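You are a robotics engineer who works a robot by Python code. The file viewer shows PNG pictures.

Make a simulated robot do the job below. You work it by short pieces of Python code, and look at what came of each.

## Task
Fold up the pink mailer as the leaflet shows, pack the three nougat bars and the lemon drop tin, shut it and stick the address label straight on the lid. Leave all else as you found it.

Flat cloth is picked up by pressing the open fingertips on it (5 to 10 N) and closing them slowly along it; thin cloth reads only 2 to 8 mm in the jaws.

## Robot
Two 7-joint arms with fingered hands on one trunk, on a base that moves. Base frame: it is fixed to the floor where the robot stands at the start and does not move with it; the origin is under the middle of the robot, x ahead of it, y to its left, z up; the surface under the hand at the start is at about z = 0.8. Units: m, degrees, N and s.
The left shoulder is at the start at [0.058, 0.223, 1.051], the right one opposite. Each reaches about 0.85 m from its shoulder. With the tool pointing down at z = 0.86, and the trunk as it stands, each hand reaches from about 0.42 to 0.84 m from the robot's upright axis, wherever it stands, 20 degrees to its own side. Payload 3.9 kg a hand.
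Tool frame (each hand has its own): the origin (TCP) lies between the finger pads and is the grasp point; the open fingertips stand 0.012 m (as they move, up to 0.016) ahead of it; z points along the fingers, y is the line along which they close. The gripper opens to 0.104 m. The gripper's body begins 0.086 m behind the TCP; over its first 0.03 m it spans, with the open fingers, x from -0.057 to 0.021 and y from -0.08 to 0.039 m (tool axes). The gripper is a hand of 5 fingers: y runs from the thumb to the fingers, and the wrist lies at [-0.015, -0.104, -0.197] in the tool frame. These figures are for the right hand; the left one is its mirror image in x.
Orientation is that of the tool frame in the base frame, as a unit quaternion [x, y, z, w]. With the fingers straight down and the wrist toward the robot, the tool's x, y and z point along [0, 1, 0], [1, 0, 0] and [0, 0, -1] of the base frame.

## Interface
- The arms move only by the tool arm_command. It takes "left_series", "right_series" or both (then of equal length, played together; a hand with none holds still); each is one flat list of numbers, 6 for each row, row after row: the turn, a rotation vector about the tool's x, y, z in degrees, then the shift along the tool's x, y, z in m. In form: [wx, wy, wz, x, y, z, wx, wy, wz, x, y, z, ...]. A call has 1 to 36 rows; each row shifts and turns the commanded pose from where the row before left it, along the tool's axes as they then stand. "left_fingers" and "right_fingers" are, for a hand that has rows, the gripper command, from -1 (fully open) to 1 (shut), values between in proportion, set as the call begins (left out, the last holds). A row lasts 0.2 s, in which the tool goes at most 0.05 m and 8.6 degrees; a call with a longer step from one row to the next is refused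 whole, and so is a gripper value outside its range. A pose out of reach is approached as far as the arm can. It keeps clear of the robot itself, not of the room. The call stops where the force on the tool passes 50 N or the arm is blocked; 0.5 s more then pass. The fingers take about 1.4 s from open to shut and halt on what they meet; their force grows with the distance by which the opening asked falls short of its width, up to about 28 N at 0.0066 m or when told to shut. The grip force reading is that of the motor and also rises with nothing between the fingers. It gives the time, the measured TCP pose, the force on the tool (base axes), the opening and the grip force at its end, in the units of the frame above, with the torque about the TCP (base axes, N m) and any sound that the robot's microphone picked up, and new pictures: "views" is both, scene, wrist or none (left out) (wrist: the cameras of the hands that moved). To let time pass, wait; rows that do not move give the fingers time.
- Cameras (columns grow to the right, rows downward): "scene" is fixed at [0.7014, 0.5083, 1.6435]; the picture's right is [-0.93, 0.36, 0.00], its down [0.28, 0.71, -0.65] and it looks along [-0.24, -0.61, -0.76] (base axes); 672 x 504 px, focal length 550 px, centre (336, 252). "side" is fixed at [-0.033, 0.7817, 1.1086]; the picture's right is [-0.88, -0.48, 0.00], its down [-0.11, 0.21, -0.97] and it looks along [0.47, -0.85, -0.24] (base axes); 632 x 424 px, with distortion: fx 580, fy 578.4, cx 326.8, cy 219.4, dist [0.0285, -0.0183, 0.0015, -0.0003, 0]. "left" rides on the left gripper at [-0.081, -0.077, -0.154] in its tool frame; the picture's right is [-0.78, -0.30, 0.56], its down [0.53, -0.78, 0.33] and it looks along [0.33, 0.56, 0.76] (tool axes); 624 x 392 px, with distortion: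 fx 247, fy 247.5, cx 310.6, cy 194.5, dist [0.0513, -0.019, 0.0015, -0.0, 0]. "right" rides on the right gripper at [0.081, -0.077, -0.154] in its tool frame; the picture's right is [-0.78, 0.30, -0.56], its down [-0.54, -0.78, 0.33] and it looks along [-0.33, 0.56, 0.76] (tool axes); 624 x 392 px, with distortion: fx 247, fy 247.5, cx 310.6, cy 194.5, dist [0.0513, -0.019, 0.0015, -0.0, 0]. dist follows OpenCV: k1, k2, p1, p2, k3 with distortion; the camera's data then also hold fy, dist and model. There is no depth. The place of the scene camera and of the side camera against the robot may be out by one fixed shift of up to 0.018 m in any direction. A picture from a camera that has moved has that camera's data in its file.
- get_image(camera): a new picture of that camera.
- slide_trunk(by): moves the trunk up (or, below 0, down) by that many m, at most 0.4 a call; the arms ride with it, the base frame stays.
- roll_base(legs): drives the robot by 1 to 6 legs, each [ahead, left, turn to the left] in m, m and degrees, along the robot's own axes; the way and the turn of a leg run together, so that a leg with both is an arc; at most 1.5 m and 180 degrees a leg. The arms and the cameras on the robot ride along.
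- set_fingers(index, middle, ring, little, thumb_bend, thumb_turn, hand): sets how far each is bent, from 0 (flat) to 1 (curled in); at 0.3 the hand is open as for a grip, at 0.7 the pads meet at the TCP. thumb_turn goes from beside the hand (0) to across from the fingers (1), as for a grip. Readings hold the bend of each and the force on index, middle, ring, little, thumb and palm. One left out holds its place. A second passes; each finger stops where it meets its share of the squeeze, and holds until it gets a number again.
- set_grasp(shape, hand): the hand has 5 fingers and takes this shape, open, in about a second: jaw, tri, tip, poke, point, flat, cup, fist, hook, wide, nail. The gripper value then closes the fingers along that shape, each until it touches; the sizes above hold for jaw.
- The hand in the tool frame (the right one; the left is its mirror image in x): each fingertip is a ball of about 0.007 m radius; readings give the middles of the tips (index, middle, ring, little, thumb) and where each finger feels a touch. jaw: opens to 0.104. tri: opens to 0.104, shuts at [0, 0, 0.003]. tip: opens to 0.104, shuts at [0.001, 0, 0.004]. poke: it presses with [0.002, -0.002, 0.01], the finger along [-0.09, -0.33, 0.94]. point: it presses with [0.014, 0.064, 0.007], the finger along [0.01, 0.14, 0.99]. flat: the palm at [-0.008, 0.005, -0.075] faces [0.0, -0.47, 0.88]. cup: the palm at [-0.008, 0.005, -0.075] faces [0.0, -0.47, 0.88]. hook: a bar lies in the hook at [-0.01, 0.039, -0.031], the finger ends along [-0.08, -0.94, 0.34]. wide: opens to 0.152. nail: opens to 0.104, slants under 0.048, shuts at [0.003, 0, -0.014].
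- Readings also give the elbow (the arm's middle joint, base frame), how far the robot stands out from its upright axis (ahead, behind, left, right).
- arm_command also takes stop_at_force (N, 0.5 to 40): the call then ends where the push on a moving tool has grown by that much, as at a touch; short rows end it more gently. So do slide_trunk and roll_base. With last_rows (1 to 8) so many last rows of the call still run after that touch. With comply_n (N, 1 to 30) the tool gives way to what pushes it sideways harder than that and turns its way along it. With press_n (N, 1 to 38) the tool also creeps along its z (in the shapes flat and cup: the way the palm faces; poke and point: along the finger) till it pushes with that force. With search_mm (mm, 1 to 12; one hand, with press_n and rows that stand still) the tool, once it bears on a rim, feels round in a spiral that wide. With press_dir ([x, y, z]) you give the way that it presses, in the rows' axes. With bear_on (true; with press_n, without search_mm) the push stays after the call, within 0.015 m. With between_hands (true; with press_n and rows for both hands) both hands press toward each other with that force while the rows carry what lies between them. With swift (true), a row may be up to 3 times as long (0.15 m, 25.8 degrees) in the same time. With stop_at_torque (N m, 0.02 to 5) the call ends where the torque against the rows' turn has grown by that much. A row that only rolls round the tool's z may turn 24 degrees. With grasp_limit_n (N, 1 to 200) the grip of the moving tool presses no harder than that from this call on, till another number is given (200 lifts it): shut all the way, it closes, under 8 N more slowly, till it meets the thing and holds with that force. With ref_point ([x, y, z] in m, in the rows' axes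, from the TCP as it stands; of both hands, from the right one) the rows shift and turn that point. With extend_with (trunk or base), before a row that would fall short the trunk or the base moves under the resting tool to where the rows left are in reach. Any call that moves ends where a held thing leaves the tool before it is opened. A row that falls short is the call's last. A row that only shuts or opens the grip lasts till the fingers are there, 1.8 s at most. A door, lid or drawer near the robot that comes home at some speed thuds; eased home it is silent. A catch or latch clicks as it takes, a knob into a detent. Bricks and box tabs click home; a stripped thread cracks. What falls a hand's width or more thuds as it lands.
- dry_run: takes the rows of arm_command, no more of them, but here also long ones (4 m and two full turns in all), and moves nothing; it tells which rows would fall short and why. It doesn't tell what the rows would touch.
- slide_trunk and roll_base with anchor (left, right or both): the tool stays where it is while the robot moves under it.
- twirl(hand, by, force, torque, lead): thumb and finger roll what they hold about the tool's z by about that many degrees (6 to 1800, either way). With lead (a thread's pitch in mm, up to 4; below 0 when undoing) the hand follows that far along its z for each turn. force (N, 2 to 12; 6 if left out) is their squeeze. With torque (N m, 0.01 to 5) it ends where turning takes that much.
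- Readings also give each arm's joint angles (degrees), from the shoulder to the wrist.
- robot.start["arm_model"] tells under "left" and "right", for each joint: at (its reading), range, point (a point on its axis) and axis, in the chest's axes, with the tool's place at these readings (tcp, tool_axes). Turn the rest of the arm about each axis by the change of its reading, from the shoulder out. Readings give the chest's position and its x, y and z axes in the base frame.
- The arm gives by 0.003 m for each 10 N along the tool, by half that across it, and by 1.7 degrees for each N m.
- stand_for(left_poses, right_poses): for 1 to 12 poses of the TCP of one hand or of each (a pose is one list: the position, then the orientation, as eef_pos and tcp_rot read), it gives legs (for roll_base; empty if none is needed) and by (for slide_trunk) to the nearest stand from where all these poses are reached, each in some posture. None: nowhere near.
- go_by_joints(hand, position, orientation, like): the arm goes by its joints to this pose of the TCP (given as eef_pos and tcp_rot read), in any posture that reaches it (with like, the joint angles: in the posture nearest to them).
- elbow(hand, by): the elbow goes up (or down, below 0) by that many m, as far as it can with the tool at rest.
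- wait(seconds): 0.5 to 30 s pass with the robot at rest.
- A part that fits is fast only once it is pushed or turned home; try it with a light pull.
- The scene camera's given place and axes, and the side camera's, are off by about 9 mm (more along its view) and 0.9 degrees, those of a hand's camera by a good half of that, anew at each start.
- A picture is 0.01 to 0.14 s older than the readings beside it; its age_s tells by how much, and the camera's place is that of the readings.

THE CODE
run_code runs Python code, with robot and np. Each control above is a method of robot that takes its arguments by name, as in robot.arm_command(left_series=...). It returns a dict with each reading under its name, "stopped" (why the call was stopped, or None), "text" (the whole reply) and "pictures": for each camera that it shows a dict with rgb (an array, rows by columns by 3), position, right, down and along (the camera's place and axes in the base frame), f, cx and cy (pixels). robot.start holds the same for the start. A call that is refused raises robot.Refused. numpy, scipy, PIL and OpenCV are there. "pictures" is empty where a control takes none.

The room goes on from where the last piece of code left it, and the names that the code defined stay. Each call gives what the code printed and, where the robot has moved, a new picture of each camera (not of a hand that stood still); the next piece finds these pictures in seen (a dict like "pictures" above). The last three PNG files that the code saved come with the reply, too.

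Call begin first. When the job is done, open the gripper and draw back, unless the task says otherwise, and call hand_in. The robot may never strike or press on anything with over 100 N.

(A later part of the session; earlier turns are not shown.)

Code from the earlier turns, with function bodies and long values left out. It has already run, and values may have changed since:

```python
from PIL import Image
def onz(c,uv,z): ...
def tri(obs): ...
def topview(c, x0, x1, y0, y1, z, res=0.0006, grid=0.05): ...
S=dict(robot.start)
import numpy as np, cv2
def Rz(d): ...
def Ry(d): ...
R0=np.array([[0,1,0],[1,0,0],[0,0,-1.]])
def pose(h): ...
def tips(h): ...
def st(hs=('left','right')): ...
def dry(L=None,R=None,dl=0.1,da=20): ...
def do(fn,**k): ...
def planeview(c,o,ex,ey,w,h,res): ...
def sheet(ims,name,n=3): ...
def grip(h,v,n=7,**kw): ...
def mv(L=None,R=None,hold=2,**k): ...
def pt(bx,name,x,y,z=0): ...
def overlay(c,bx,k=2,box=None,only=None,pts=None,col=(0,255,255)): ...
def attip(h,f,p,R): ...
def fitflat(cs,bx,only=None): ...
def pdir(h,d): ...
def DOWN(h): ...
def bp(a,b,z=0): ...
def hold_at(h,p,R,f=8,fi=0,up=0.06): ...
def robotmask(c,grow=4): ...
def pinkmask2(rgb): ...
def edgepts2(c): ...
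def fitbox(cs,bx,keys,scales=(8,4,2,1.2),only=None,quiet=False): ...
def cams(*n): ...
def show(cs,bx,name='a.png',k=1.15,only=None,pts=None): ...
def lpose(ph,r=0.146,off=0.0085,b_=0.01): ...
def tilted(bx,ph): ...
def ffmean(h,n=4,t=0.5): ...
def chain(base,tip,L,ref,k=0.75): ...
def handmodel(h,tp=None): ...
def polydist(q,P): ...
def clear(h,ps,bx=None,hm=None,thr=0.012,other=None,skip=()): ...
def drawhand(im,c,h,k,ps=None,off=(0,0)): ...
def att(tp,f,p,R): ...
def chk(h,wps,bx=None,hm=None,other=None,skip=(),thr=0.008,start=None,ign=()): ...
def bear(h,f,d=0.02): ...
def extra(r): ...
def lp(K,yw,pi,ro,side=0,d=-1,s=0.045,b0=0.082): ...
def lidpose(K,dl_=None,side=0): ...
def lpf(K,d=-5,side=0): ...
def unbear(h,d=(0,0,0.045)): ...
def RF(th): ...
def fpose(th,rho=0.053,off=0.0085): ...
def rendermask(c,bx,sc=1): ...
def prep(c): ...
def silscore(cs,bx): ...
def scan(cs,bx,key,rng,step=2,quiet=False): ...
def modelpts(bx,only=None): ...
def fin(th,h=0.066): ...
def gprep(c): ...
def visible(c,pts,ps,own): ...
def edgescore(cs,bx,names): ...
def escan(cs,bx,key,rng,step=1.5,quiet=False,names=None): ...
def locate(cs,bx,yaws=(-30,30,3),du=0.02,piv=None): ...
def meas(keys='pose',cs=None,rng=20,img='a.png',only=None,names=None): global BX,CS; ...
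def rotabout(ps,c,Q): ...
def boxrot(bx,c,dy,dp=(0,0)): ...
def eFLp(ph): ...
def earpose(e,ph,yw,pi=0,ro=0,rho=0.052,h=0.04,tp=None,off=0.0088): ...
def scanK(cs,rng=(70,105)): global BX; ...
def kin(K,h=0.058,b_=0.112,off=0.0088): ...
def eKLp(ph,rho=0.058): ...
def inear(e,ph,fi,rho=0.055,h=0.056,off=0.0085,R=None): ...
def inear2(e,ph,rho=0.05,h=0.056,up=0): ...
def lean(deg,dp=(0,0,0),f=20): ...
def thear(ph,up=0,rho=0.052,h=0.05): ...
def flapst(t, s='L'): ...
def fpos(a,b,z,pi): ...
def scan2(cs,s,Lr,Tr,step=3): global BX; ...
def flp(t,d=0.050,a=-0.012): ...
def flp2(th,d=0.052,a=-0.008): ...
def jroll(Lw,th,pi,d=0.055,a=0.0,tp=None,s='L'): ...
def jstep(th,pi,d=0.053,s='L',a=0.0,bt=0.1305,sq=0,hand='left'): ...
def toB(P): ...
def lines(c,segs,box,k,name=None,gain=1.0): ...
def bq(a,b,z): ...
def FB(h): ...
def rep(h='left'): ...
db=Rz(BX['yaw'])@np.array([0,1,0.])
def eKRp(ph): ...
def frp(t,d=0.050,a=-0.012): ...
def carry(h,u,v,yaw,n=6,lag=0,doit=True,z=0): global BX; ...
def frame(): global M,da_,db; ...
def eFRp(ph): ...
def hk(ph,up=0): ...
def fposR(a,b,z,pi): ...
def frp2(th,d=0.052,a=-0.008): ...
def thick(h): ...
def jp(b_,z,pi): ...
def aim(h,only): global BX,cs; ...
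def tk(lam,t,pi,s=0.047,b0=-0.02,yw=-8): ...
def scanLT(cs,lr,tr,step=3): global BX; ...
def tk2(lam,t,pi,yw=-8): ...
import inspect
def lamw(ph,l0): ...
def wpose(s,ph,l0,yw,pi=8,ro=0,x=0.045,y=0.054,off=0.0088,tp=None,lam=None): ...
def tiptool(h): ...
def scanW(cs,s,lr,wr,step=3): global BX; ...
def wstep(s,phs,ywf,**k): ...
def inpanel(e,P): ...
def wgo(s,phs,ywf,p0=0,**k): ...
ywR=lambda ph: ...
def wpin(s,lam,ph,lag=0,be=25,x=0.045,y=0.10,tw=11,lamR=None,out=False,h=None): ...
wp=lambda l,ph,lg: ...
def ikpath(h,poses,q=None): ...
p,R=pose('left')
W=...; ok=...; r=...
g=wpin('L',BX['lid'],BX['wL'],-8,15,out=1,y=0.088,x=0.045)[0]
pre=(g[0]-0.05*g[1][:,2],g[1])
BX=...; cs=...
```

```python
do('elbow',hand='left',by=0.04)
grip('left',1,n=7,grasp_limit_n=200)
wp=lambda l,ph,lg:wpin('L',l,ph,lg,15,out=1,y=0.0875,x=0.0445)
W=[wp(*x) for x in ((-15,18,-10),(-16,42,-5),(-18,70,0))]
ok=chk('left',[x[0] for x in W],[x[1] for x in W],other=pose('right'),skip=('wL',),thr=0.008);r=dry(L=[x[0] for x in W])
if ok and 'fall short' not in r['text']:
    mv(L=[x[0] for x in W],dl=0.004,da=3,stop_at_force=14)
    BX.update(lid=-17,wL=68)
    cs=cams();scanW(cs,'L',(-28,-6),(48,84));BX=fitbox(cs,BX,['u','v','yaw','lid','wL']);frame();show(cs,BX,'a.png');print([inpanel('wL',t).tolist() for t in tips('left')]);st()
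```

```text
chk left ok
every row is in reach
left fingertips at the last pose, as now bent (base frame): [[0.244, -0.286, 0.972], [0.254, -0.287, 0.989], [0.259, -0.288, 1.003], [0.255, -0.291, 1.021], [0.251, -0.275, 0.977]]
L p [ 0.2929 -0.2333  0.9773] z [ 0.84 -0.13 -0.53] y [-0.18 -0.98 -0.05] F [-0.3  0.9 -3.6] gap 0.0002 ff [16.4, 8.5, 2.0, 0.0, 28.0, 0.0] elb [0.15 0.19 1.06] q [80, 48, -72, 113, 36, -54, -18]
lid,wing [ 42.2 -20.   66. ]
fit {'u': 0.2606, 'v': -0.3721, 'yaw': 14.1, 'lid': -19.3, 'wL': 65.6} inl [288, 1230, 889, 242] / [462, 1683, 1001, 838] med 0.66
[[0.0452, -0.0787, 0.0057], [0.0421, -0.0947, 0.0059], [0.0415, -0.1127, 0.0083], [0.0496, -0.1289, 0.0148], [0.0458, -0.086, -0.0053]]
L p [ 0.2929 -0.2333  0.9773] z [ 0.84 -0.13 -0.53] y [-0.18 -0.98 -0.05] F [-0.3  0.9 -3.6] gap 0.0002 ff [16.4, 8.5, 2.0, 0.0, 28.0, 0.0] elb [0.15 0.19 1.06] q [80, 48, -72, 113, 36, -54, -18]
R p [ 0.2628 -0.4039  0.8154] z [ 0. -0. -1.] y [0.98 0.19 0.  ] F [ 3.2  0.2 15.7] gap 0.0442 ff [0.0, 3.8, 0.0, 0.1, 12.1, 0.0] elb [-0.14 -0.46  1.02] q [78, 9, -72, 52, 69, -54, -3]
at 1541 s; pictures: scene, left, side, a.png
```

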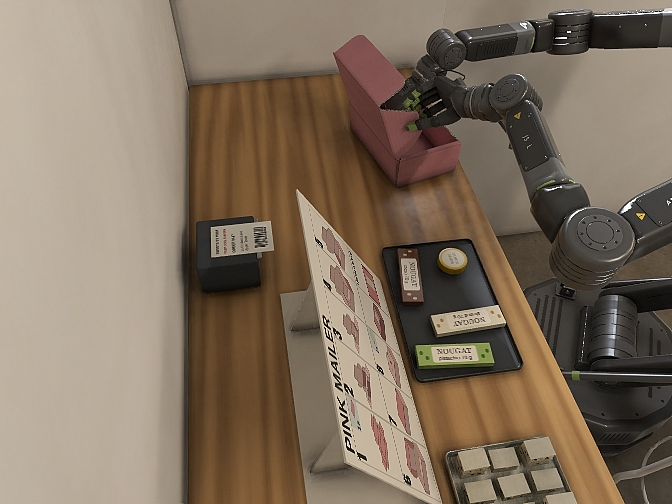

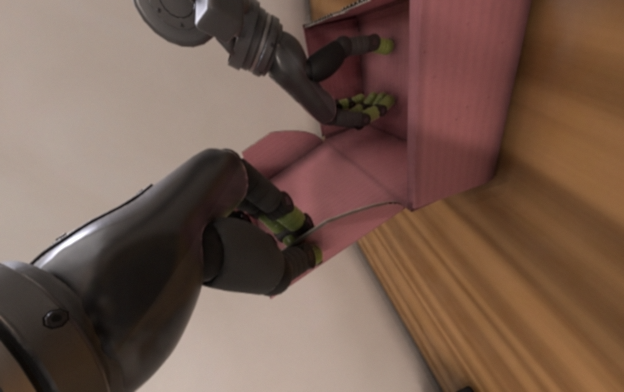

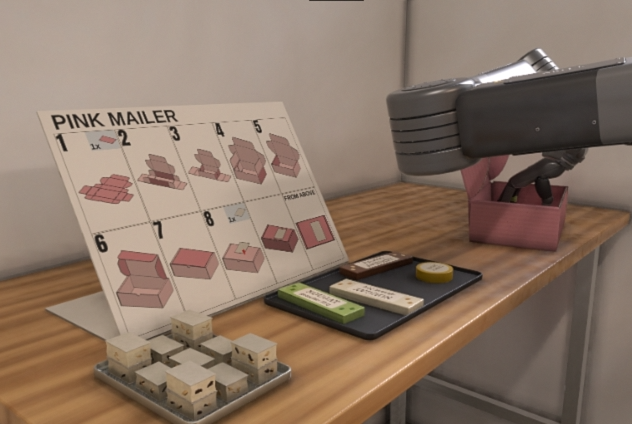

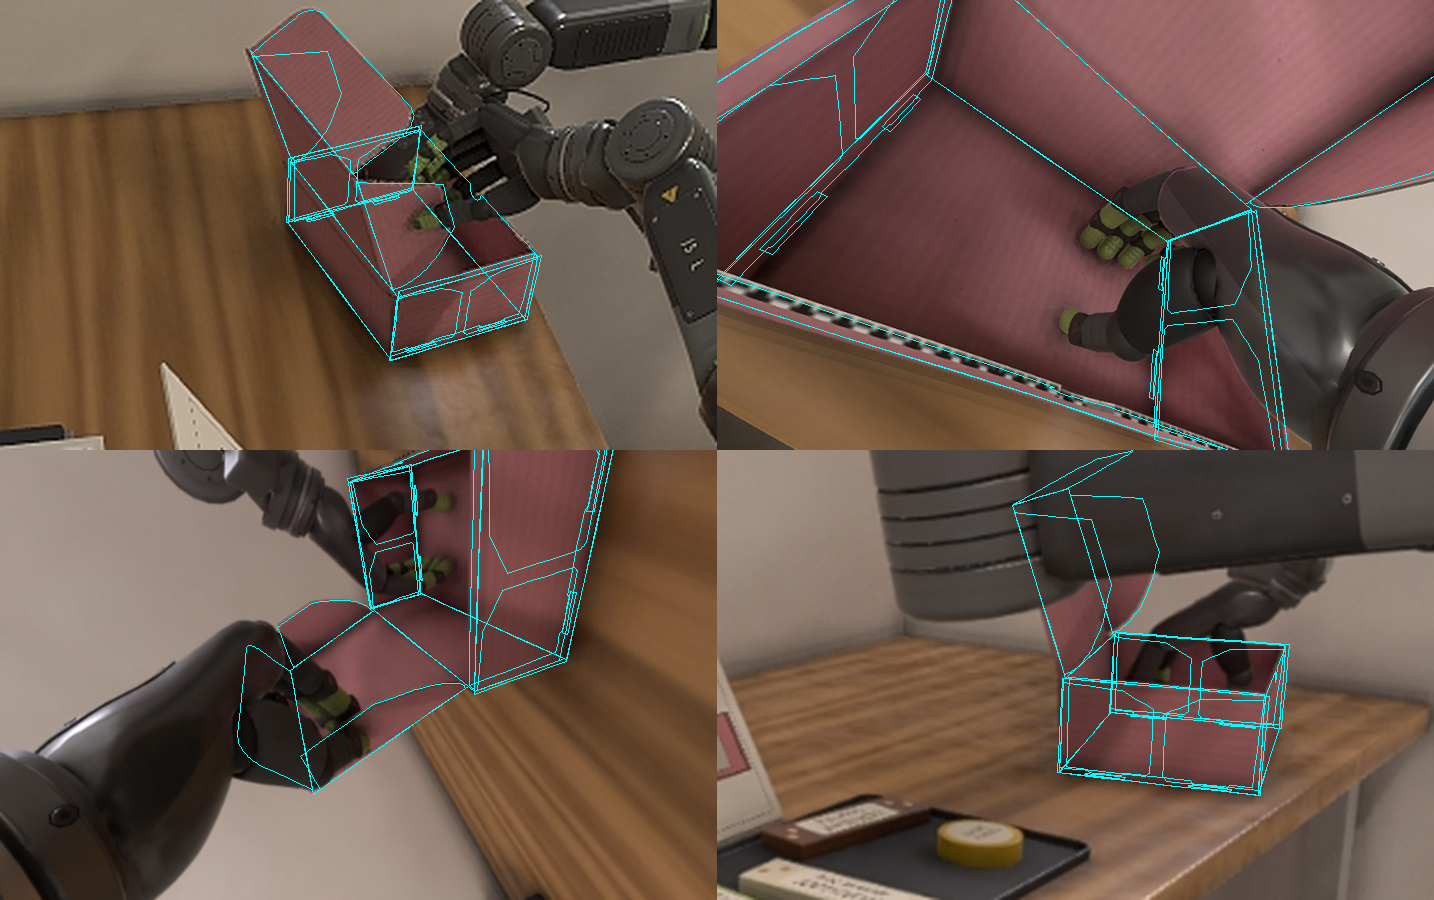

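```python
wp=lambda l,ph,lg:wpin('L',l,ph,lg,15,out=1,y=0.086,x=0.0445)
W=[wp(*x) for x in ((-24,90,5),(-30,110,10))];W3=[wp(-38,134,20)]
ok=chk('left',[x[0] for x in W],[x[1] for x in W],other=pose('right'),skip=('wL',),thr=0.01)
chk('left',[x[0] for x in W3],[x[1] for x in W3],other=pose('right'),skip=('wL',),thr=0.03,start=W[-1][0]);r=dry(L=[x[0] for x in W+W3])
if ok:
    mv(L=[x[0] for x in W],dl=0.003,da=2.5,stop_at_force=14)
    BX.update(lid=-29,wL=106)
    cs=cams();scanW(cs,'L',(-38,-20),(90,120));BX=fitbox(cs,BX,['u','v','yaw','lid','wL']);frame();show(cs,BX,'a.png');print([inpanel('wL',t).tolist() for t in tips('left')]);st()
```

```text
chk left ok
 wp 0 ik 0.0 elb  [(11, 'littleP', 'tuck'), (13, 'palm', 'tuck'), (16, 'littleM', 'tuck'), (18, 'littleD', 'tuck'), (18, 'middleM', 'lid')]
chk left see above
every row is in reach
left fingertips at the last pose, as now bent (base frame): [[0.287, -0.329, 0.964], [0.3, -0.328, 0.974], [0.312, -0.328, 0.987], [0.319, -0.336, 1.003], [0.288, -0.319, 0.972]]
L p [ 0.3192 -0.2589  0.9791] z [ 0.63  0.33 -0.71] y [ 0.25 -0.94 -0.22] F [-2.1  0.1 -0.2] gap 0.0002 ff [17.1, 8.4, 1.5, 0.0, 28.6, 0.0] elb [0.16 0.07 1.08] q [89, 27, -73, 88, 43, -83, -7]
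lid,wing [ 56.4 -32.  105. ]
fit {'u': 0.2609, 'v': -0.3732, 'yaw': 14.0, 'lid': -31.1, 'wL': 103.1} inl [307, 1136, 807, 286] / [481, 1517, 1069, 947] med 0.57
[[0.0461, -0.0784, 0.0052], [0.044, -0.0955, 0.0055], [0.0428, -0.1132, 0.0074], [0.0516, -0.1294, 0.0127], [0.0453, -0.0863, -0.0065]]
L p [ 0.3192 -0.2589  0.9791] z [ 0.63  0.33 -0.71] y [ 0.25 -0.94 -0.22] F [-2.1  0.1 -0.2] gap 0.0002 ff [17.1, 8.4, 1.5, 0.0, 28.6, 0.0] elb [0.16 0.07 1.08] q [89, 27, -73, 88, 43, -83, -7]
R p [ 0.2619 -0.404   0.8152] z [ 0.  0. -1.] y [0.98 0.19 0.  ] F [ 2.   0.6 15. ] gap 0.045 ff [1.3, 0.4, 0.1, 0.0, 13.8, 0.0] elb [-0.14 -0.46  1.02] q [78, 9, -72, 52, 69, -54, -3]
at 1544 s; pictures: scene, left, side, a.png
```

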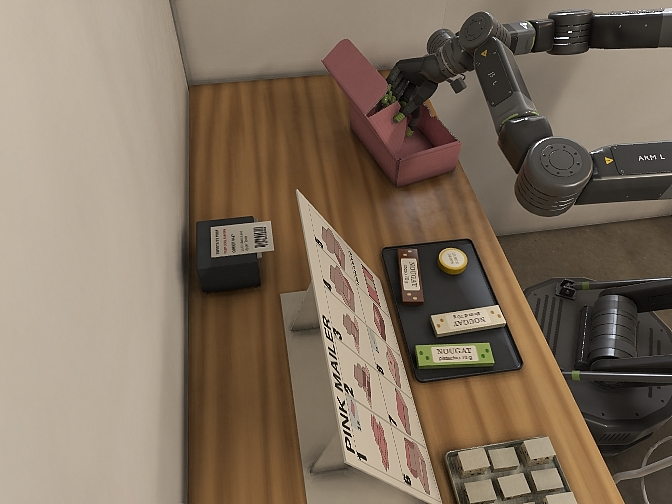

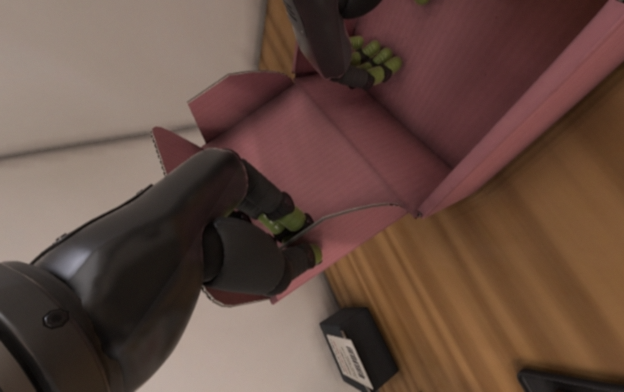

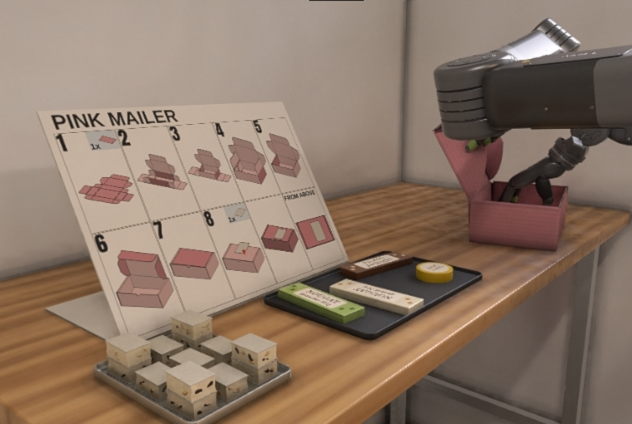

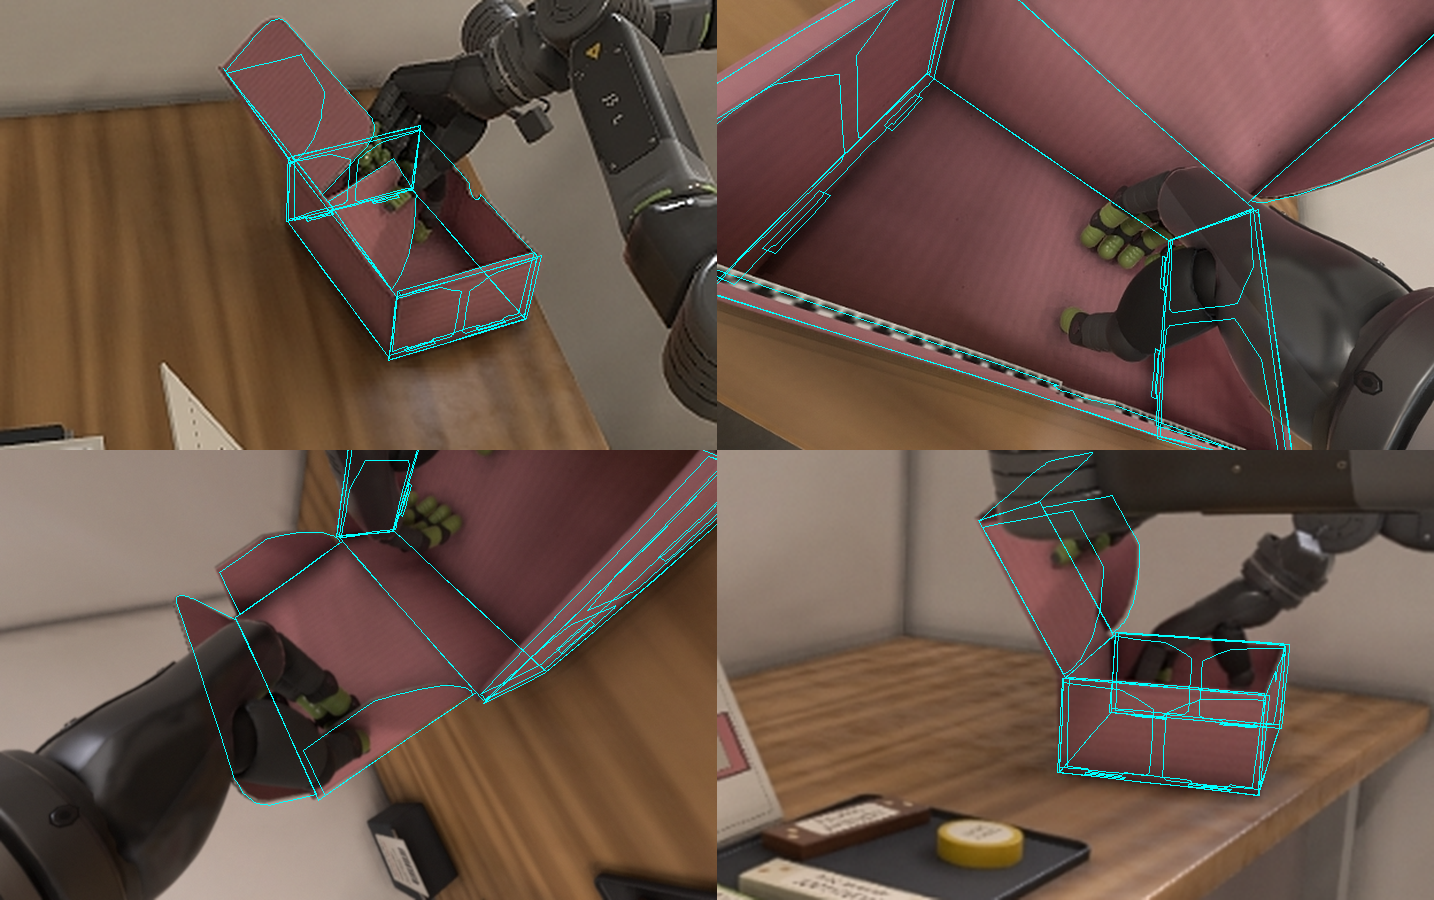

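```python
wp=lambda l,ph,lg:wpin('L',l,ph,lg,15,out=1,y=0.086,x=0.045)
W3=[wp(-35,124,13),wp(-39,137,18)]
r=dry(L=[x[0] for x in W3])
mv(L=[x[0] for x in W3],dl=0.003,da=2,stop_at_force=14)
BX.update(lid=-39,wL=129)
cs=cams();scanW(cs,'L',(-46,-30),(114,141));show(cs,BX,'b.png')
do('wait',seconds=12)
mv(L=[wp(-34,122,13)[0],wp(-28,108,8)[0]],dl=0.003,da=2)
grip('left',0.35,n=6)
BX.update(lid=-26,wL=100,wR=98)
cs=cams();scanW(cs,'L',(-36,-14),(84,114));scanW(cs,'R',(BX['lid'],BX['lid']),(84,114),2);BX=fitbox(cs,BX,['u','v','yaw','lid','wL','wR','tuck']);frame();show(cs,BX,'a.png');print([inpanel('wL',t).tolist() for t in tips('left')]);st()
```

```text
every row is in reach
left fingertips at the last pose, as now bent (base frame): [[0.29, -0.333, 0.96], [0.303, -0.332, 0.972], [0.315, -0.331, 0.984], [0.323, -0.34, 1.0], [0.291, -0.323, 0.97]]
L p [ 0.3485 -0.2721  0.9733] z [ 0.36  0.58 -0.74] y [ 0.43 -0.8  -0.42] F [-1.5  2.1  5.4] gap 0.0002 ff [18.4, 7.6, 0.8, 0.0, 31.2, 0.0] elb [ 0.14 -0.02  1.11] q [94, 11, -73, 54, 48, -90, -12]
  err left [0.0008 0.0009 0.0049] 0.4
lid,wing [ 71.6 -42.  129. ]
L p [ 0.3155 -0.2635  0.9798] z [ 0.65  0.33 -0.69] y [ 0.25 -0.94 -0.22] F [0.4 1.  7.4] gap 0.0002 ff [17.9, 10.1, 1.0, 0.1, 29.5, 0.0] elb [0.16 0.07 1.08] q [90, 27, -74, 90, 41, -83, -6]
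  err left [ 0.     -0.003   0.0013] 0.3
lid,wing [ 50.3 -30.  105. ]
lid,wing [ 53.3 -30.  102. ]
fit {'u': 0.2609, 'v': -0.3724, 'yaw': 14.1, 'lid': -28.2, 'wL': 103.3, 'wR': 105.1, 'tuck': 79.1} inl [295, 1158, 828, 293] / [473, 1547, 1093, 1021] med 0.51
[[0.0486, -0.0764, 0.0287], [0.0468, -0.0928, 0.0321], [0.0463, -0.1087, 0.0368], [0.0552, -0.126, 0.0393], [0.0445, -0.0907, -0.0166]]
L p [ 0.316  -0.2633  0.98  ] z [ 0.65  0.33 -0.69] y [ 0.25 -0.94 -0.22] F [ 0.5 -0.1 -0.3] gap 0.0318 ff [0.1, 0.1, 0.0, 0.1, 0.0, 0.0] elb [0.16 0.07 1.08] q [90, 27, -74, 90, 41, -83, -6]
R p [ 0.2618 -0.4032  0.8143] z [ 0.  0. -1.] y [0.98 0.19 0.  ] F [-0.6  0.1 16.5] gap 0.0413 ff [5.0, 0.0, 0.0, 0.1, 11.8, 0.1] elb [-0.14 -0.47  1.02] q [78, 10, -72, 52, 69, -54, -3]
at 1566 s; pictures: scene, right, left, side, b.png, a.png
```

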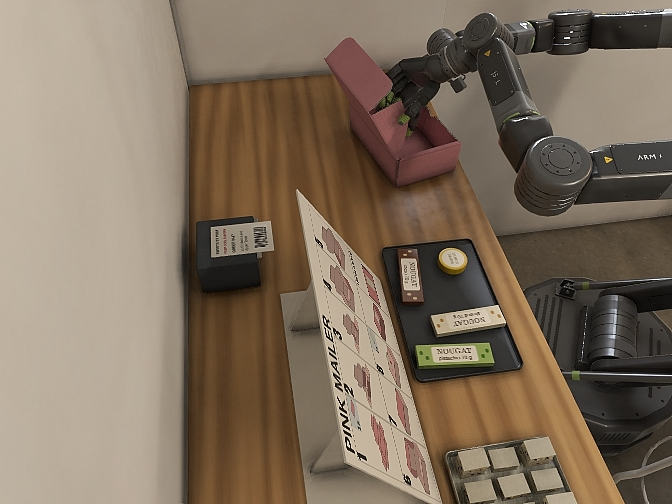

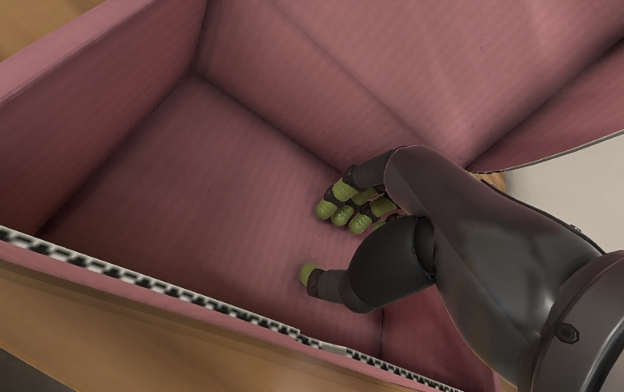

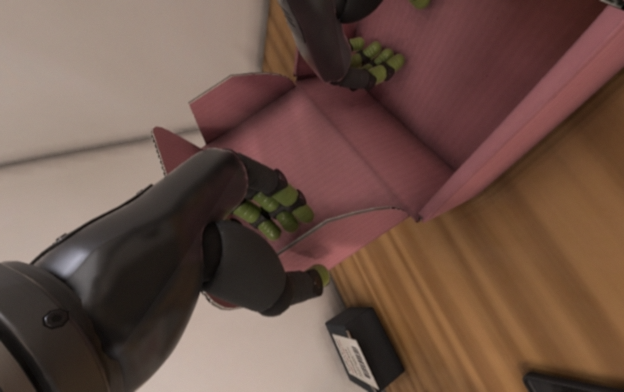

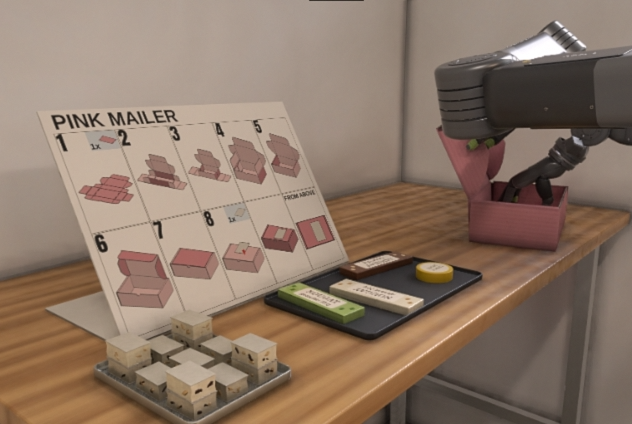

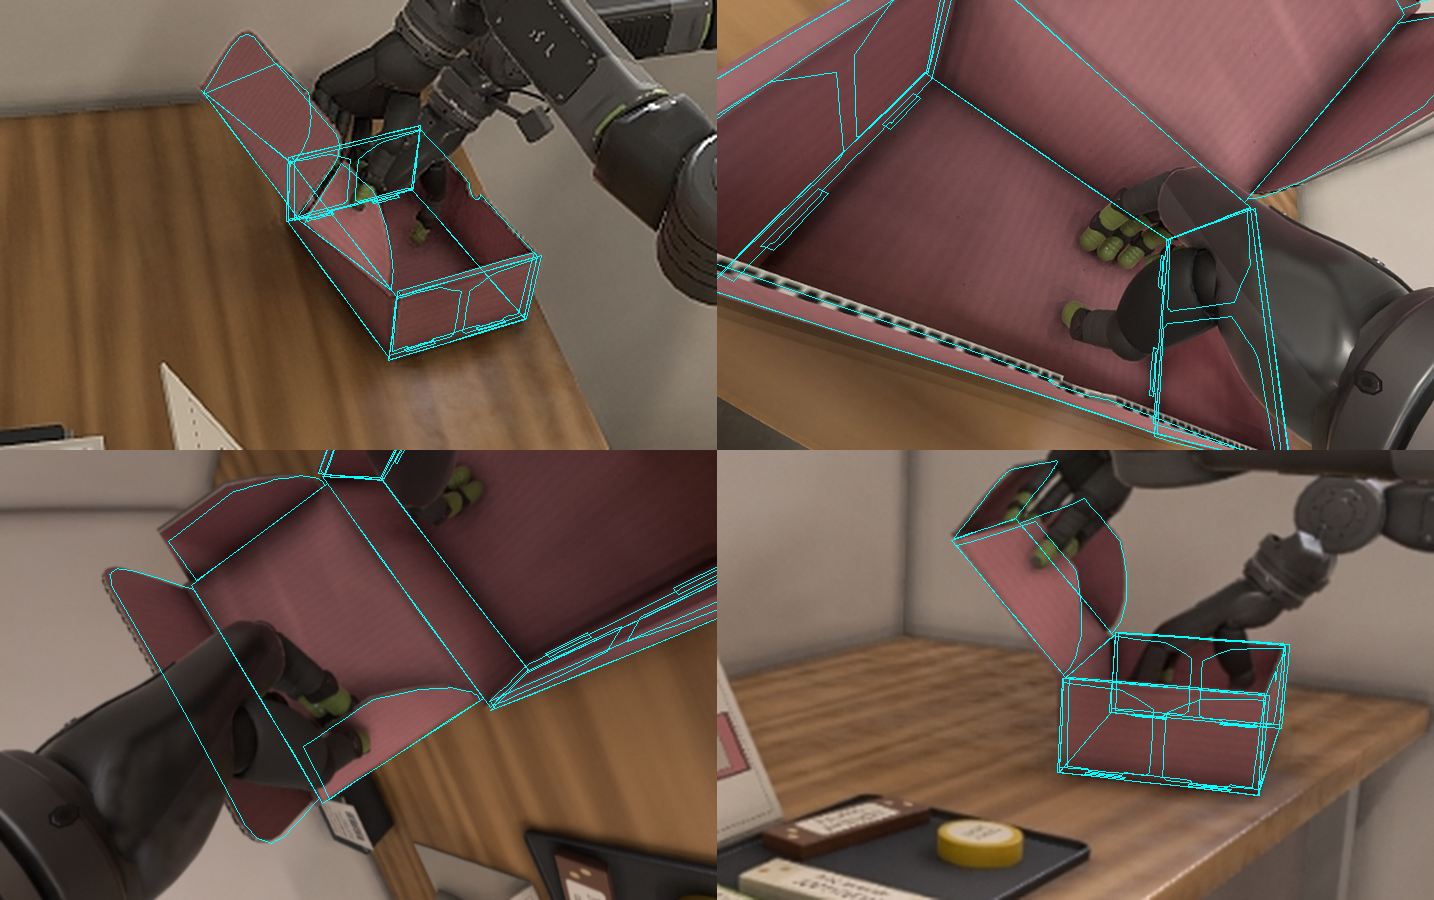

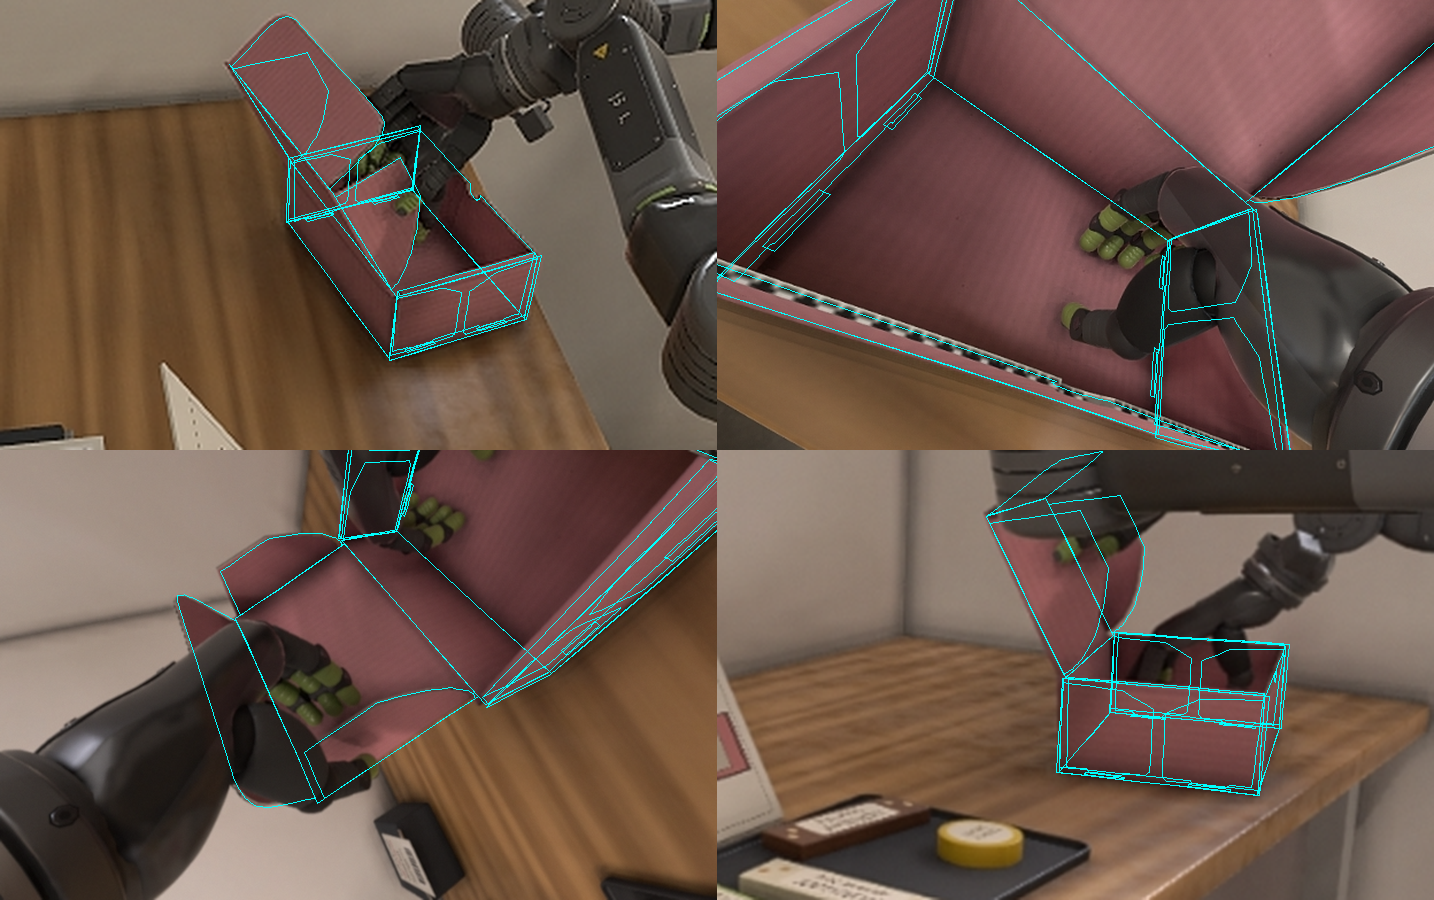

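```python
p,R=pose('left')
xw=pt(BX,'wL',1,0,0)-pt(BX,'wL',0,0,0)
W=[(p+0.05*xw,R),(p+0.06*xw+0.08*db,R),(np.array([0.24,0.10,0.95]),Rz(0)@R0)]
ok=chk('left',W,BX,other=pose('right'),thr=0.005);r=dry(L=W);print(ikpath('left',W))
if ok:
    mv(L=W[:2],dl=0.008,quiet=True)
    if 'fall short' not in r['text']: mv(L=W[2:],dl=0.025,da=6)
p,R=pose('right')
W=[(p+[0,0,0.05],R),(bp(-0.015,-0.03,0.125),R),(np.array([0.07,-0.48,0.95]),Rz(-5)@R0)]
if chk('right',W,BX,other=pose('left'),thr=0.005,start=(p+[0,0,0.01],R)): mv(R=W,dl=0.015)
cs=cams();BX=fitbox(cs,BX,['u','v','yaw','lid','wL','wR','tuck','K']);frame()
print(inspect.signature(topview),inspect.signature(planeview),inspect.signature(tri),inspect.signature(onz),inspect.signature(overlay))
```

```text
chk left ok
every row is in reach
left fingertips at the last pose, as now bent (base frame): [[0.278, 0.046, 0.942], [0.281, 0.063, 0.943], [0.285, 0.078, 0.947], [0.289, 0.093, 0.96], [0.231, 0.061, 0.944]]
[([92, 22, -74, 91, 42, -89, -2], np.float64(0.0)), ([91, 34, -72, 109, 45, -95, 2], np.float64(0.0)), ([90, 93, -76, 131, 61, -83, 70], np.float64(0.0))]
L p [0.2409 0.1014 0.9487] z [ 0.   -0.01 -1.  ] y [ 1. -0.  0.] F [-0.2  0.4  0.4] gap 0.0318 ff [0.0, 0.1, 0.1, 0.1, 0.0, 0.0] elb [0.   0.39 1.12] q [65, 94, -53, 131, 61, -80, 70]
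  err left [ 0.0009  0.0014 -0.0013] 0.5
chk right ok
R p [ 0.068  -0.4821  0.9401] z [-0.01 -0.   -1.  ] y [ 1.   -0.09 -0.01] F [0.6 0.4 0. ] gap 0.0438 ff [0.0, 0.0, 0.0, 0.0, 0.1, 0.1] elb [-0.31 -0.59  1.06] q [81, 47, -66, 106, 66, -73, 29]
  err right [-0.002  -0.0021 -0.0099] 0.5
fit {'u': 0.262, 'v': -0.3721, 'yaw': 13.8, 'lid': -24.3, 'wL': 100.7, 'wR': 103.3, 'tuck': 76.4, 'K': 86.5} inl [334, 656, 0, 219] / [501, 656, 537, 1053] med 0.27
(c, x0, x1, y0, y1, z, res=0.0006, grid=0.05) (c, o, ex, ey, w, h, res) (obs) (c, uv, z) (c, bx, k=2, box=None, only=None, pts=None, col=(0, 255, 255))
at 1580 s; pictures: scene, right, left, side
```

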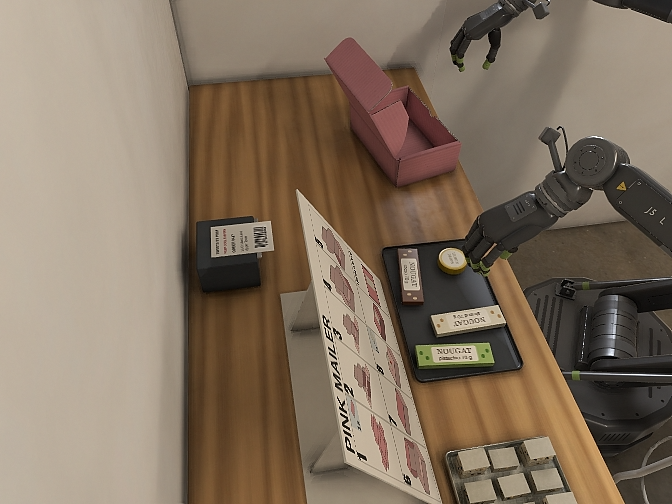

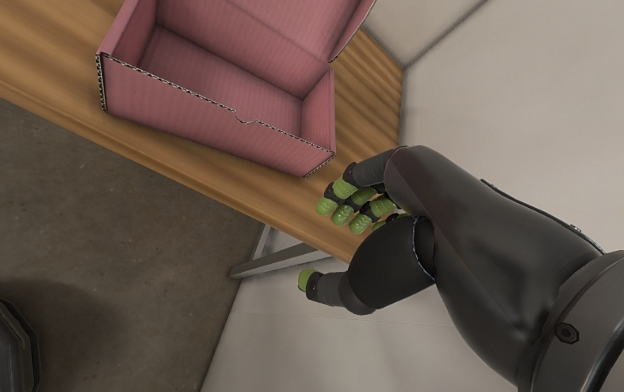

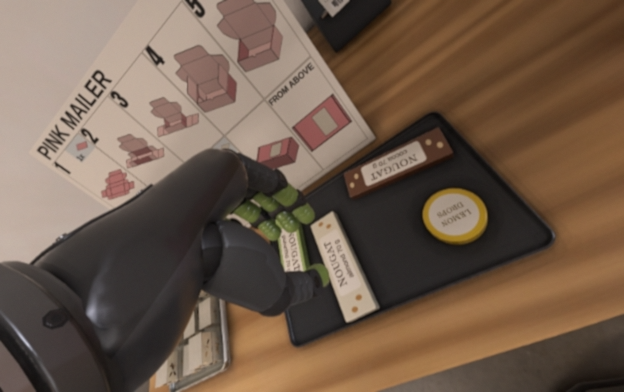

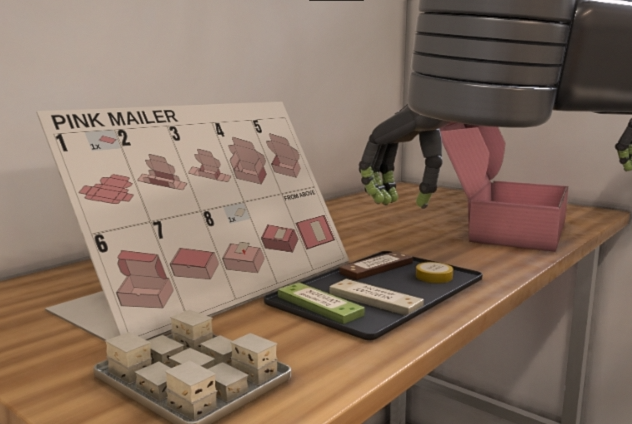

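```python
ims=[]
for i in (0,2,3):
    im=topview(cs[i],0.17,0.41,-0.08,0.27,0.824,res=0.0005)
    ims.append(im if hasattr(im,'size') and not isinstance(im,np.ndarray) else Image.fromarray(im))
print(ims[0].size)
sheet(ims,'a.png',2)
ims=[]
for i,bx_,k in ((0,(370,225,540,395),4),(2,(270,95,570,350),2.66),(3,(255,230,495,350),3.3)):
    im=Image.fromarray(cs[i]['rgb']).crop(bx_);ims.append(im.resize((int(im.size[0]*k),int(im.size[1]*k)),Image.LANCZOS))
o=Image.new('RGB',(1480,1080));o.paste(ims[0],(0,0));o.paste(ims[1],(680,0));o.paste(ims[2],(0,680));o.save('b.png')
```

```text
(700, 479)
at 1580 s; pictures: a.png, b.png
```

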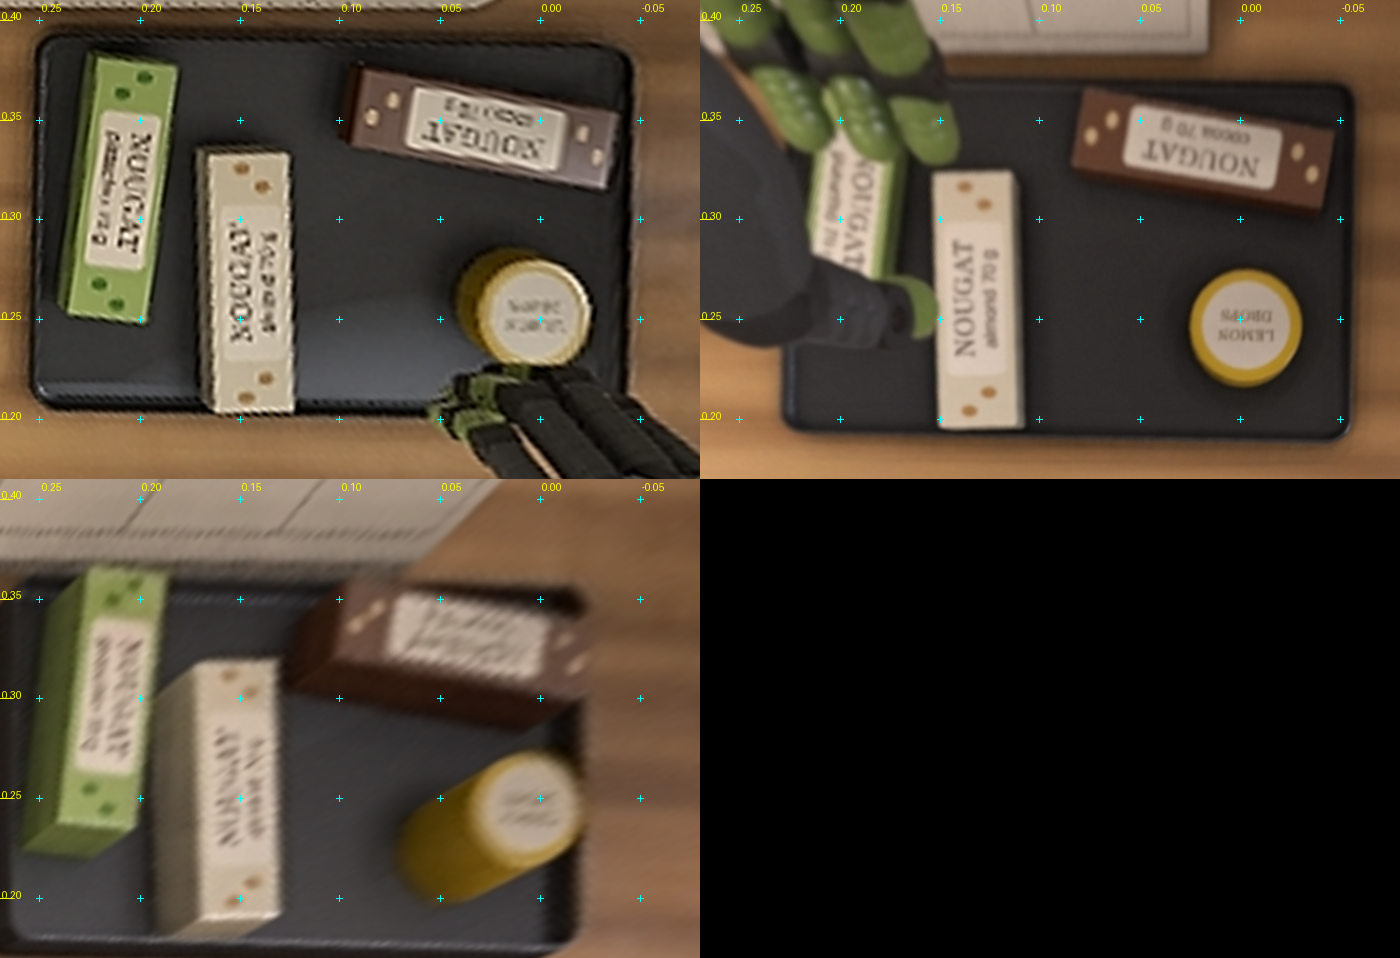

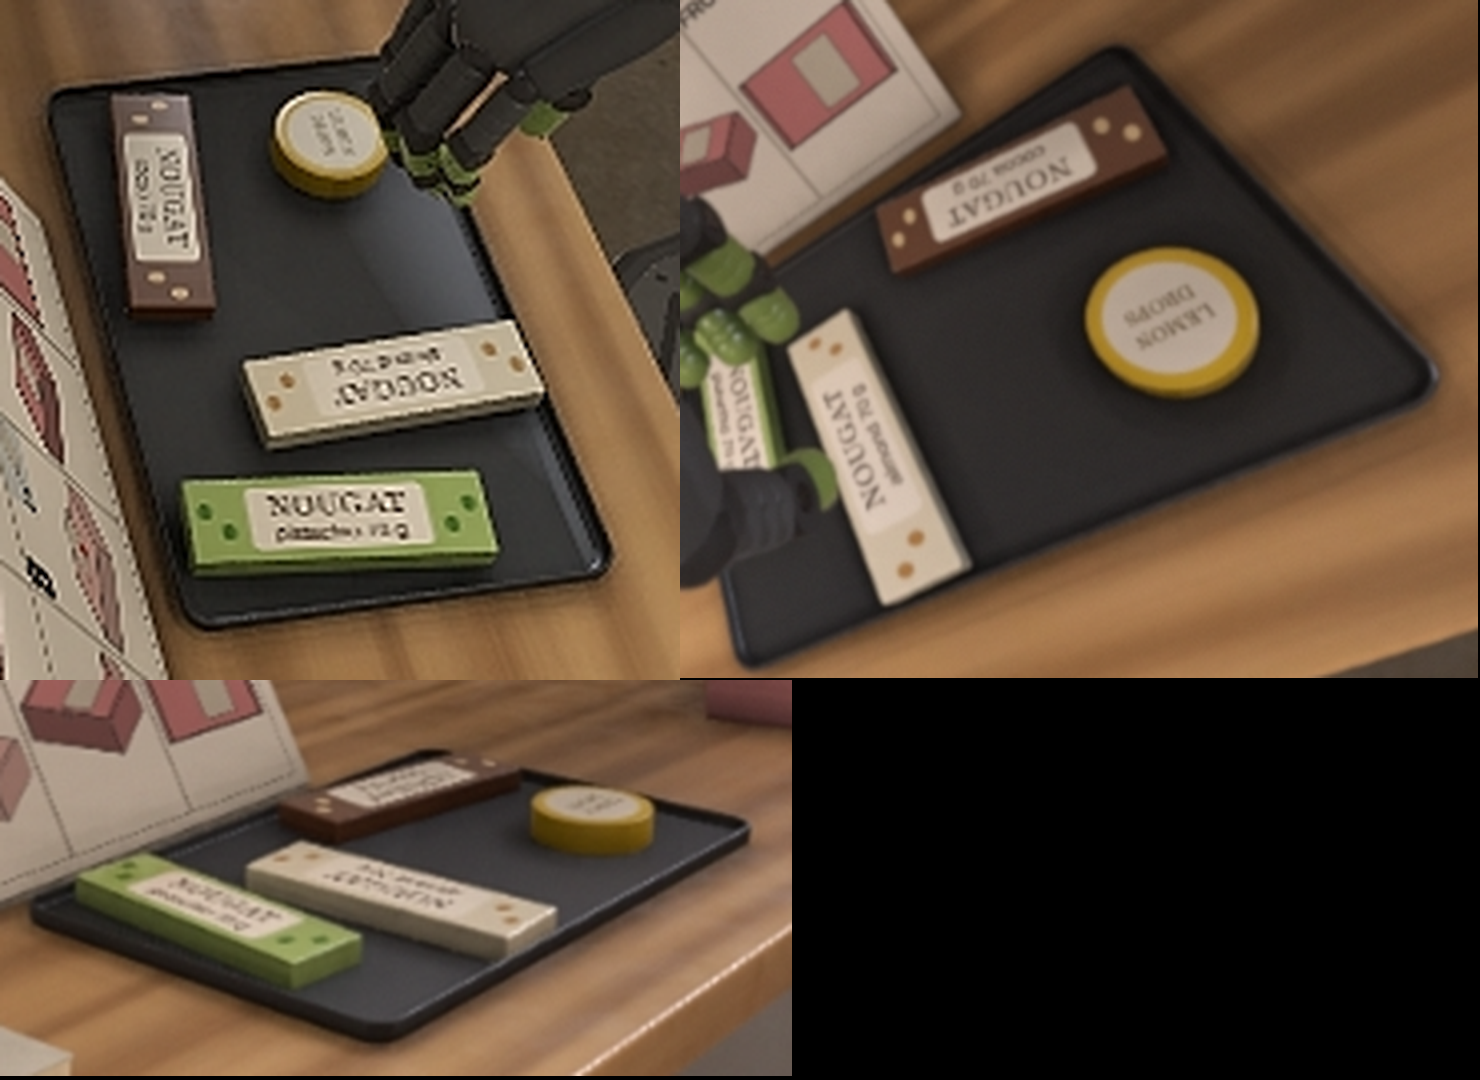

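```python
sc=lambda x,y:(cs[0],(370+x/4-.5,225+y/4-.5));lf=lambda x,y:(cs[2],(270+(x-680)/2.66-.5,95+y/2.66-.5));sd=lambda x,y:(cs[3],(255+x/3.3-.5,230+(y-680)/3.3-.5))
D={'cocoa':[[sc(113,96),lf(1127,87),sd(465,752)],[sc(189,95),lf(1168,152),sd(521,768)],[sc(216,307),lf(893,270),sd(335,821)],[sc(130,309),lf(877,207),sd(280,800)]],
'almond':[[sc(243,361),lf(849,310),sd(298,842)],[sc(513,321),lf(963,572),sd(556,908)],[sc(545,398),lf(885,605),sd(508,931)],[sc(268,438),lf(789,346),sd(246,866)]],
'pist':[[sc(183,480),sd(141,852)],[sc(478,471),sd(362,931)],[sc(497,555),sd(297,961)],[sc(195,563),sd(77,877)]],
'tin':[[sc(330,136),lf(1171,314),sd(592,803)]]}
for k,v in D.items():
    P=[]
    for o in v:
        r=tri(o);P.append(r[0] if isinstance(r,tuple) else r);print(k,r)
    print(k,'centre',np.mean(P,0))
# heights from side view vertical edges
for n,(x,y0,y1) in {'alm':(508,931,957),'pist':(297,961,987),'tin':(592,825,855)}.items():
    a=onz(*sd(x,y0),0.816);print(n,a,np.linalg.norm(a-cs[3]['position'] if 'position' in cs[3] else a)*(y1-y0)/3.3/580)
print(cs[3].keys())
```

```text
cocoa (array([ 0.34985896, -0.04712368,  0.81550051]), [0.0015492082310379755, 0.0009602495665462147, 0.0010761536886533046])
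cocoa (array([ 0.3118796 , -0.04154564,  0.81550337]), [0.0014059434878937477, 0.0014624454331719338, 0.0013981743343549889])
cocoa (array([0.33432003, 0.08712071, 0.81621486]), [0.0018430643883998782, 0.0013080418789703108, 0.0016373940209389597])
cocoa (array([0.37337515, 0.08004709, 0.81562369]), [0.003019011302849203, 0.0014784413808656238, 0.0025324677021428365])
cocoa centre [0.34235843 0.01962462 0.81571061]
almond (array([0.33022852, 0.11836468, 0.81512039]), [0.0011847716044655426, 0.0022658779139178584, 0.0023749854923697205])
almond (array([0.19900615, 0.11681216, 0.81581318]), [0.0019241278305670469, 0.002383770879874168, 0.002174869782001525])
almond (array([0.19908292, 0.15628826, 0.81593257]), [0.004676706433248765, 0.0029267627288754863, 0.004198102022942971])
almond (array([0.33012745, 0.15827386, 0.81488459]), [0.0024522170778455412, 0.0015051303235611802, 0.002288567063996749])
almond centre [0.26461126 0.13743474 0.81543768]
pist (array([0.37447382, 0.17725972, 0.81854808]), [0.0006174436759317876, 0.0006174436759318307])
pist (array([0.24454901, 0.19281261, 0.81897836]), [0.0019004515852925697, 0.001900451585292665])
pist (array([0.24891166, 0.23101067, 0.8168055 ]), [0.0035080287725527183, 0.0035080287725528007])
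pist (array([0.37868488, 0.21487589, 0.81612616]), [0.0018706570782720826, 0.001870657078272012])
pist centre [0.31165484 0.20398972 0.81761453]
tin (array([ 0.25038431, -0.00342607,  0.81876456]), [0.0027281870173827055, 0.0021382717352142555, 0.0021876514401096615])
tin centre [ 0.25038431 -0.00342607  0.81876456]
alm [[0.20441749 0.14669654 0.816     ]] 0.010579846127597036
pist [[0.25106263 0.22359378 0.816     ]] 0.010111396507105542
tin [[0.24221833 0.01191277 0.816     ]] 0.014203266892711203
dict_keys(['position', 'right', 'down', 'along', 'f', 'cx', 'cy', 'fy', 'dist', 'model', 'age_s', 'rgb', 'name'])
at 1580 s; pictures: none, as the robot has not moved
```

```python
G={'cocoa':(np.array([0.3424,0.0196]),-10.1),'almond':(np.array([0.2646,0.1374]),-89.2),'pist':(np.array([0.3115,0.2016]),-97),'tin':(np.array([0.2504,-0.0034]),-30)}
for k,(c,yw) in G.items(): print(k,ikpath('left',[(np.r_[c,0.817],Rz(yw)@R0),(np.r_[c,0.93],Rz(yw)@R0)]))
print('box',ikpath('left',[(bp(0.0,0,0.12),Rz(BX['yaw'])@R0),(bp(0.0,0,0.016),Rz(BX['yaw'])@R0)]))
do('set_grasp',shape='tri',hand='left');grip('left',-0.05,n=4);print(np.round(tiptool('left'),4),S['left_opening'] if 'left_opening' in S else [k for k in S if 'left' in k])
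c,yw=G['cocoa']
mv(L=[(np.r_[c,0.86],Rz(yw)@R0)],dl=0.012)
def look_item(c,z=0.8155,name='a.png',h='left',hw=0.09):
    global cs
    cs=cams();ims=[]
    for i in (0,2):
        im=topview(cs[i],c[0]-hw,c[0]+hw,c[1]-hw,c[1]+hw,z,res=0.00026,grid=0.02)
        from PIL import ImageDraw
        d=ImageDraw.Draw(im)
        for t in list(tips(h))+[pose(h)[0]]:
            x=(c[1]+hw-t[1])/0.00026;y=(c[0]+hw-t[0])/0.00026;r=27 if t is not None else 3
            d.ellipse((x-r,y-r,x+r,y+r),outline=(255,0,255))
        ims.append(im)
    sheet(ims,name,2)
look_item(c)
```

```text
cocoa [([59, 70, -62, 105, 45, -65, 61], np.float64(0.0)), ([70, 71, -56, 107, 55, -79, 54], np.float64(0.0))]
almond [([53, 90, -65, 92, 126, -56, -73], np.float64(0.0)), ([61, 93, -55, 94, 124, -72, -62], np.float64(0.0))]
pist [([37, 81, -38, 68, 122, -78, -89], np.float64(0.0)), ([49, 83, -33, 71, 118, -92, -78], np.float64(0.0))]
tin [([54, 78, -63, 121, 46, -58, 54], np.float64(0.0)), ([67, 79, -55, 124, 63, -72, 46], np.float64(0.0))]
box [([90, -2, -76, 52, 39, -100, 91], np.float64(0.0)), ([81, -4, -80, 48, 35, -91, 95], np.float64(0.0))]
[[-0.008   0.0343  0.0037]
 [ 0.0088  0.0345  0.0041]
 [ 0.025  -0.0068 -0.0548]
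 [ 0.0365 -0.0085 -0.0619]
 [ 0.0001 -0.0353  0.0042]] ['left_eef_pos', 'left_tcp_rot', 'left_ft_force', 'left_moment', 'left_finger_gap', 'left_gripper_force', 'left_shape', 'left_bend', 'left_finger forces', 'left_fingertips', 'left_joint angles', 'left_elbow', 'trunk travel left (down, up)', "left joints allow a turn about the tool's z of", 'left hand out of reach, approached as far as the arm can', 'left_mean force', 'left_touch', 'stopped in row 14 (left hand)', 'stopped in row 15 (left hand)', 'left_still pressing with', 'stopped in row 10 (left hand)', 'stopped in row 9 (left hand)', 'stopped in row 12 (left hand)', 'stopped in row 13 (left hand)', 'stopped in row 20 (left hand)']
L p [0.342  0.02   0.8599] z [-0.  0. -1.] y [ 0.98 -0.17 -0.  ] F [-0.1 -0.1 -0.1] gap 0.0531 ff [0.0, 0.0, 0.0, 0.0, 0.1, 0.0] elb [0.08 0.31 1.05] q [60, 71, -57, 106, 49, -71, 57]
at 1587 s; pictures: scene, left, side, a.png
```

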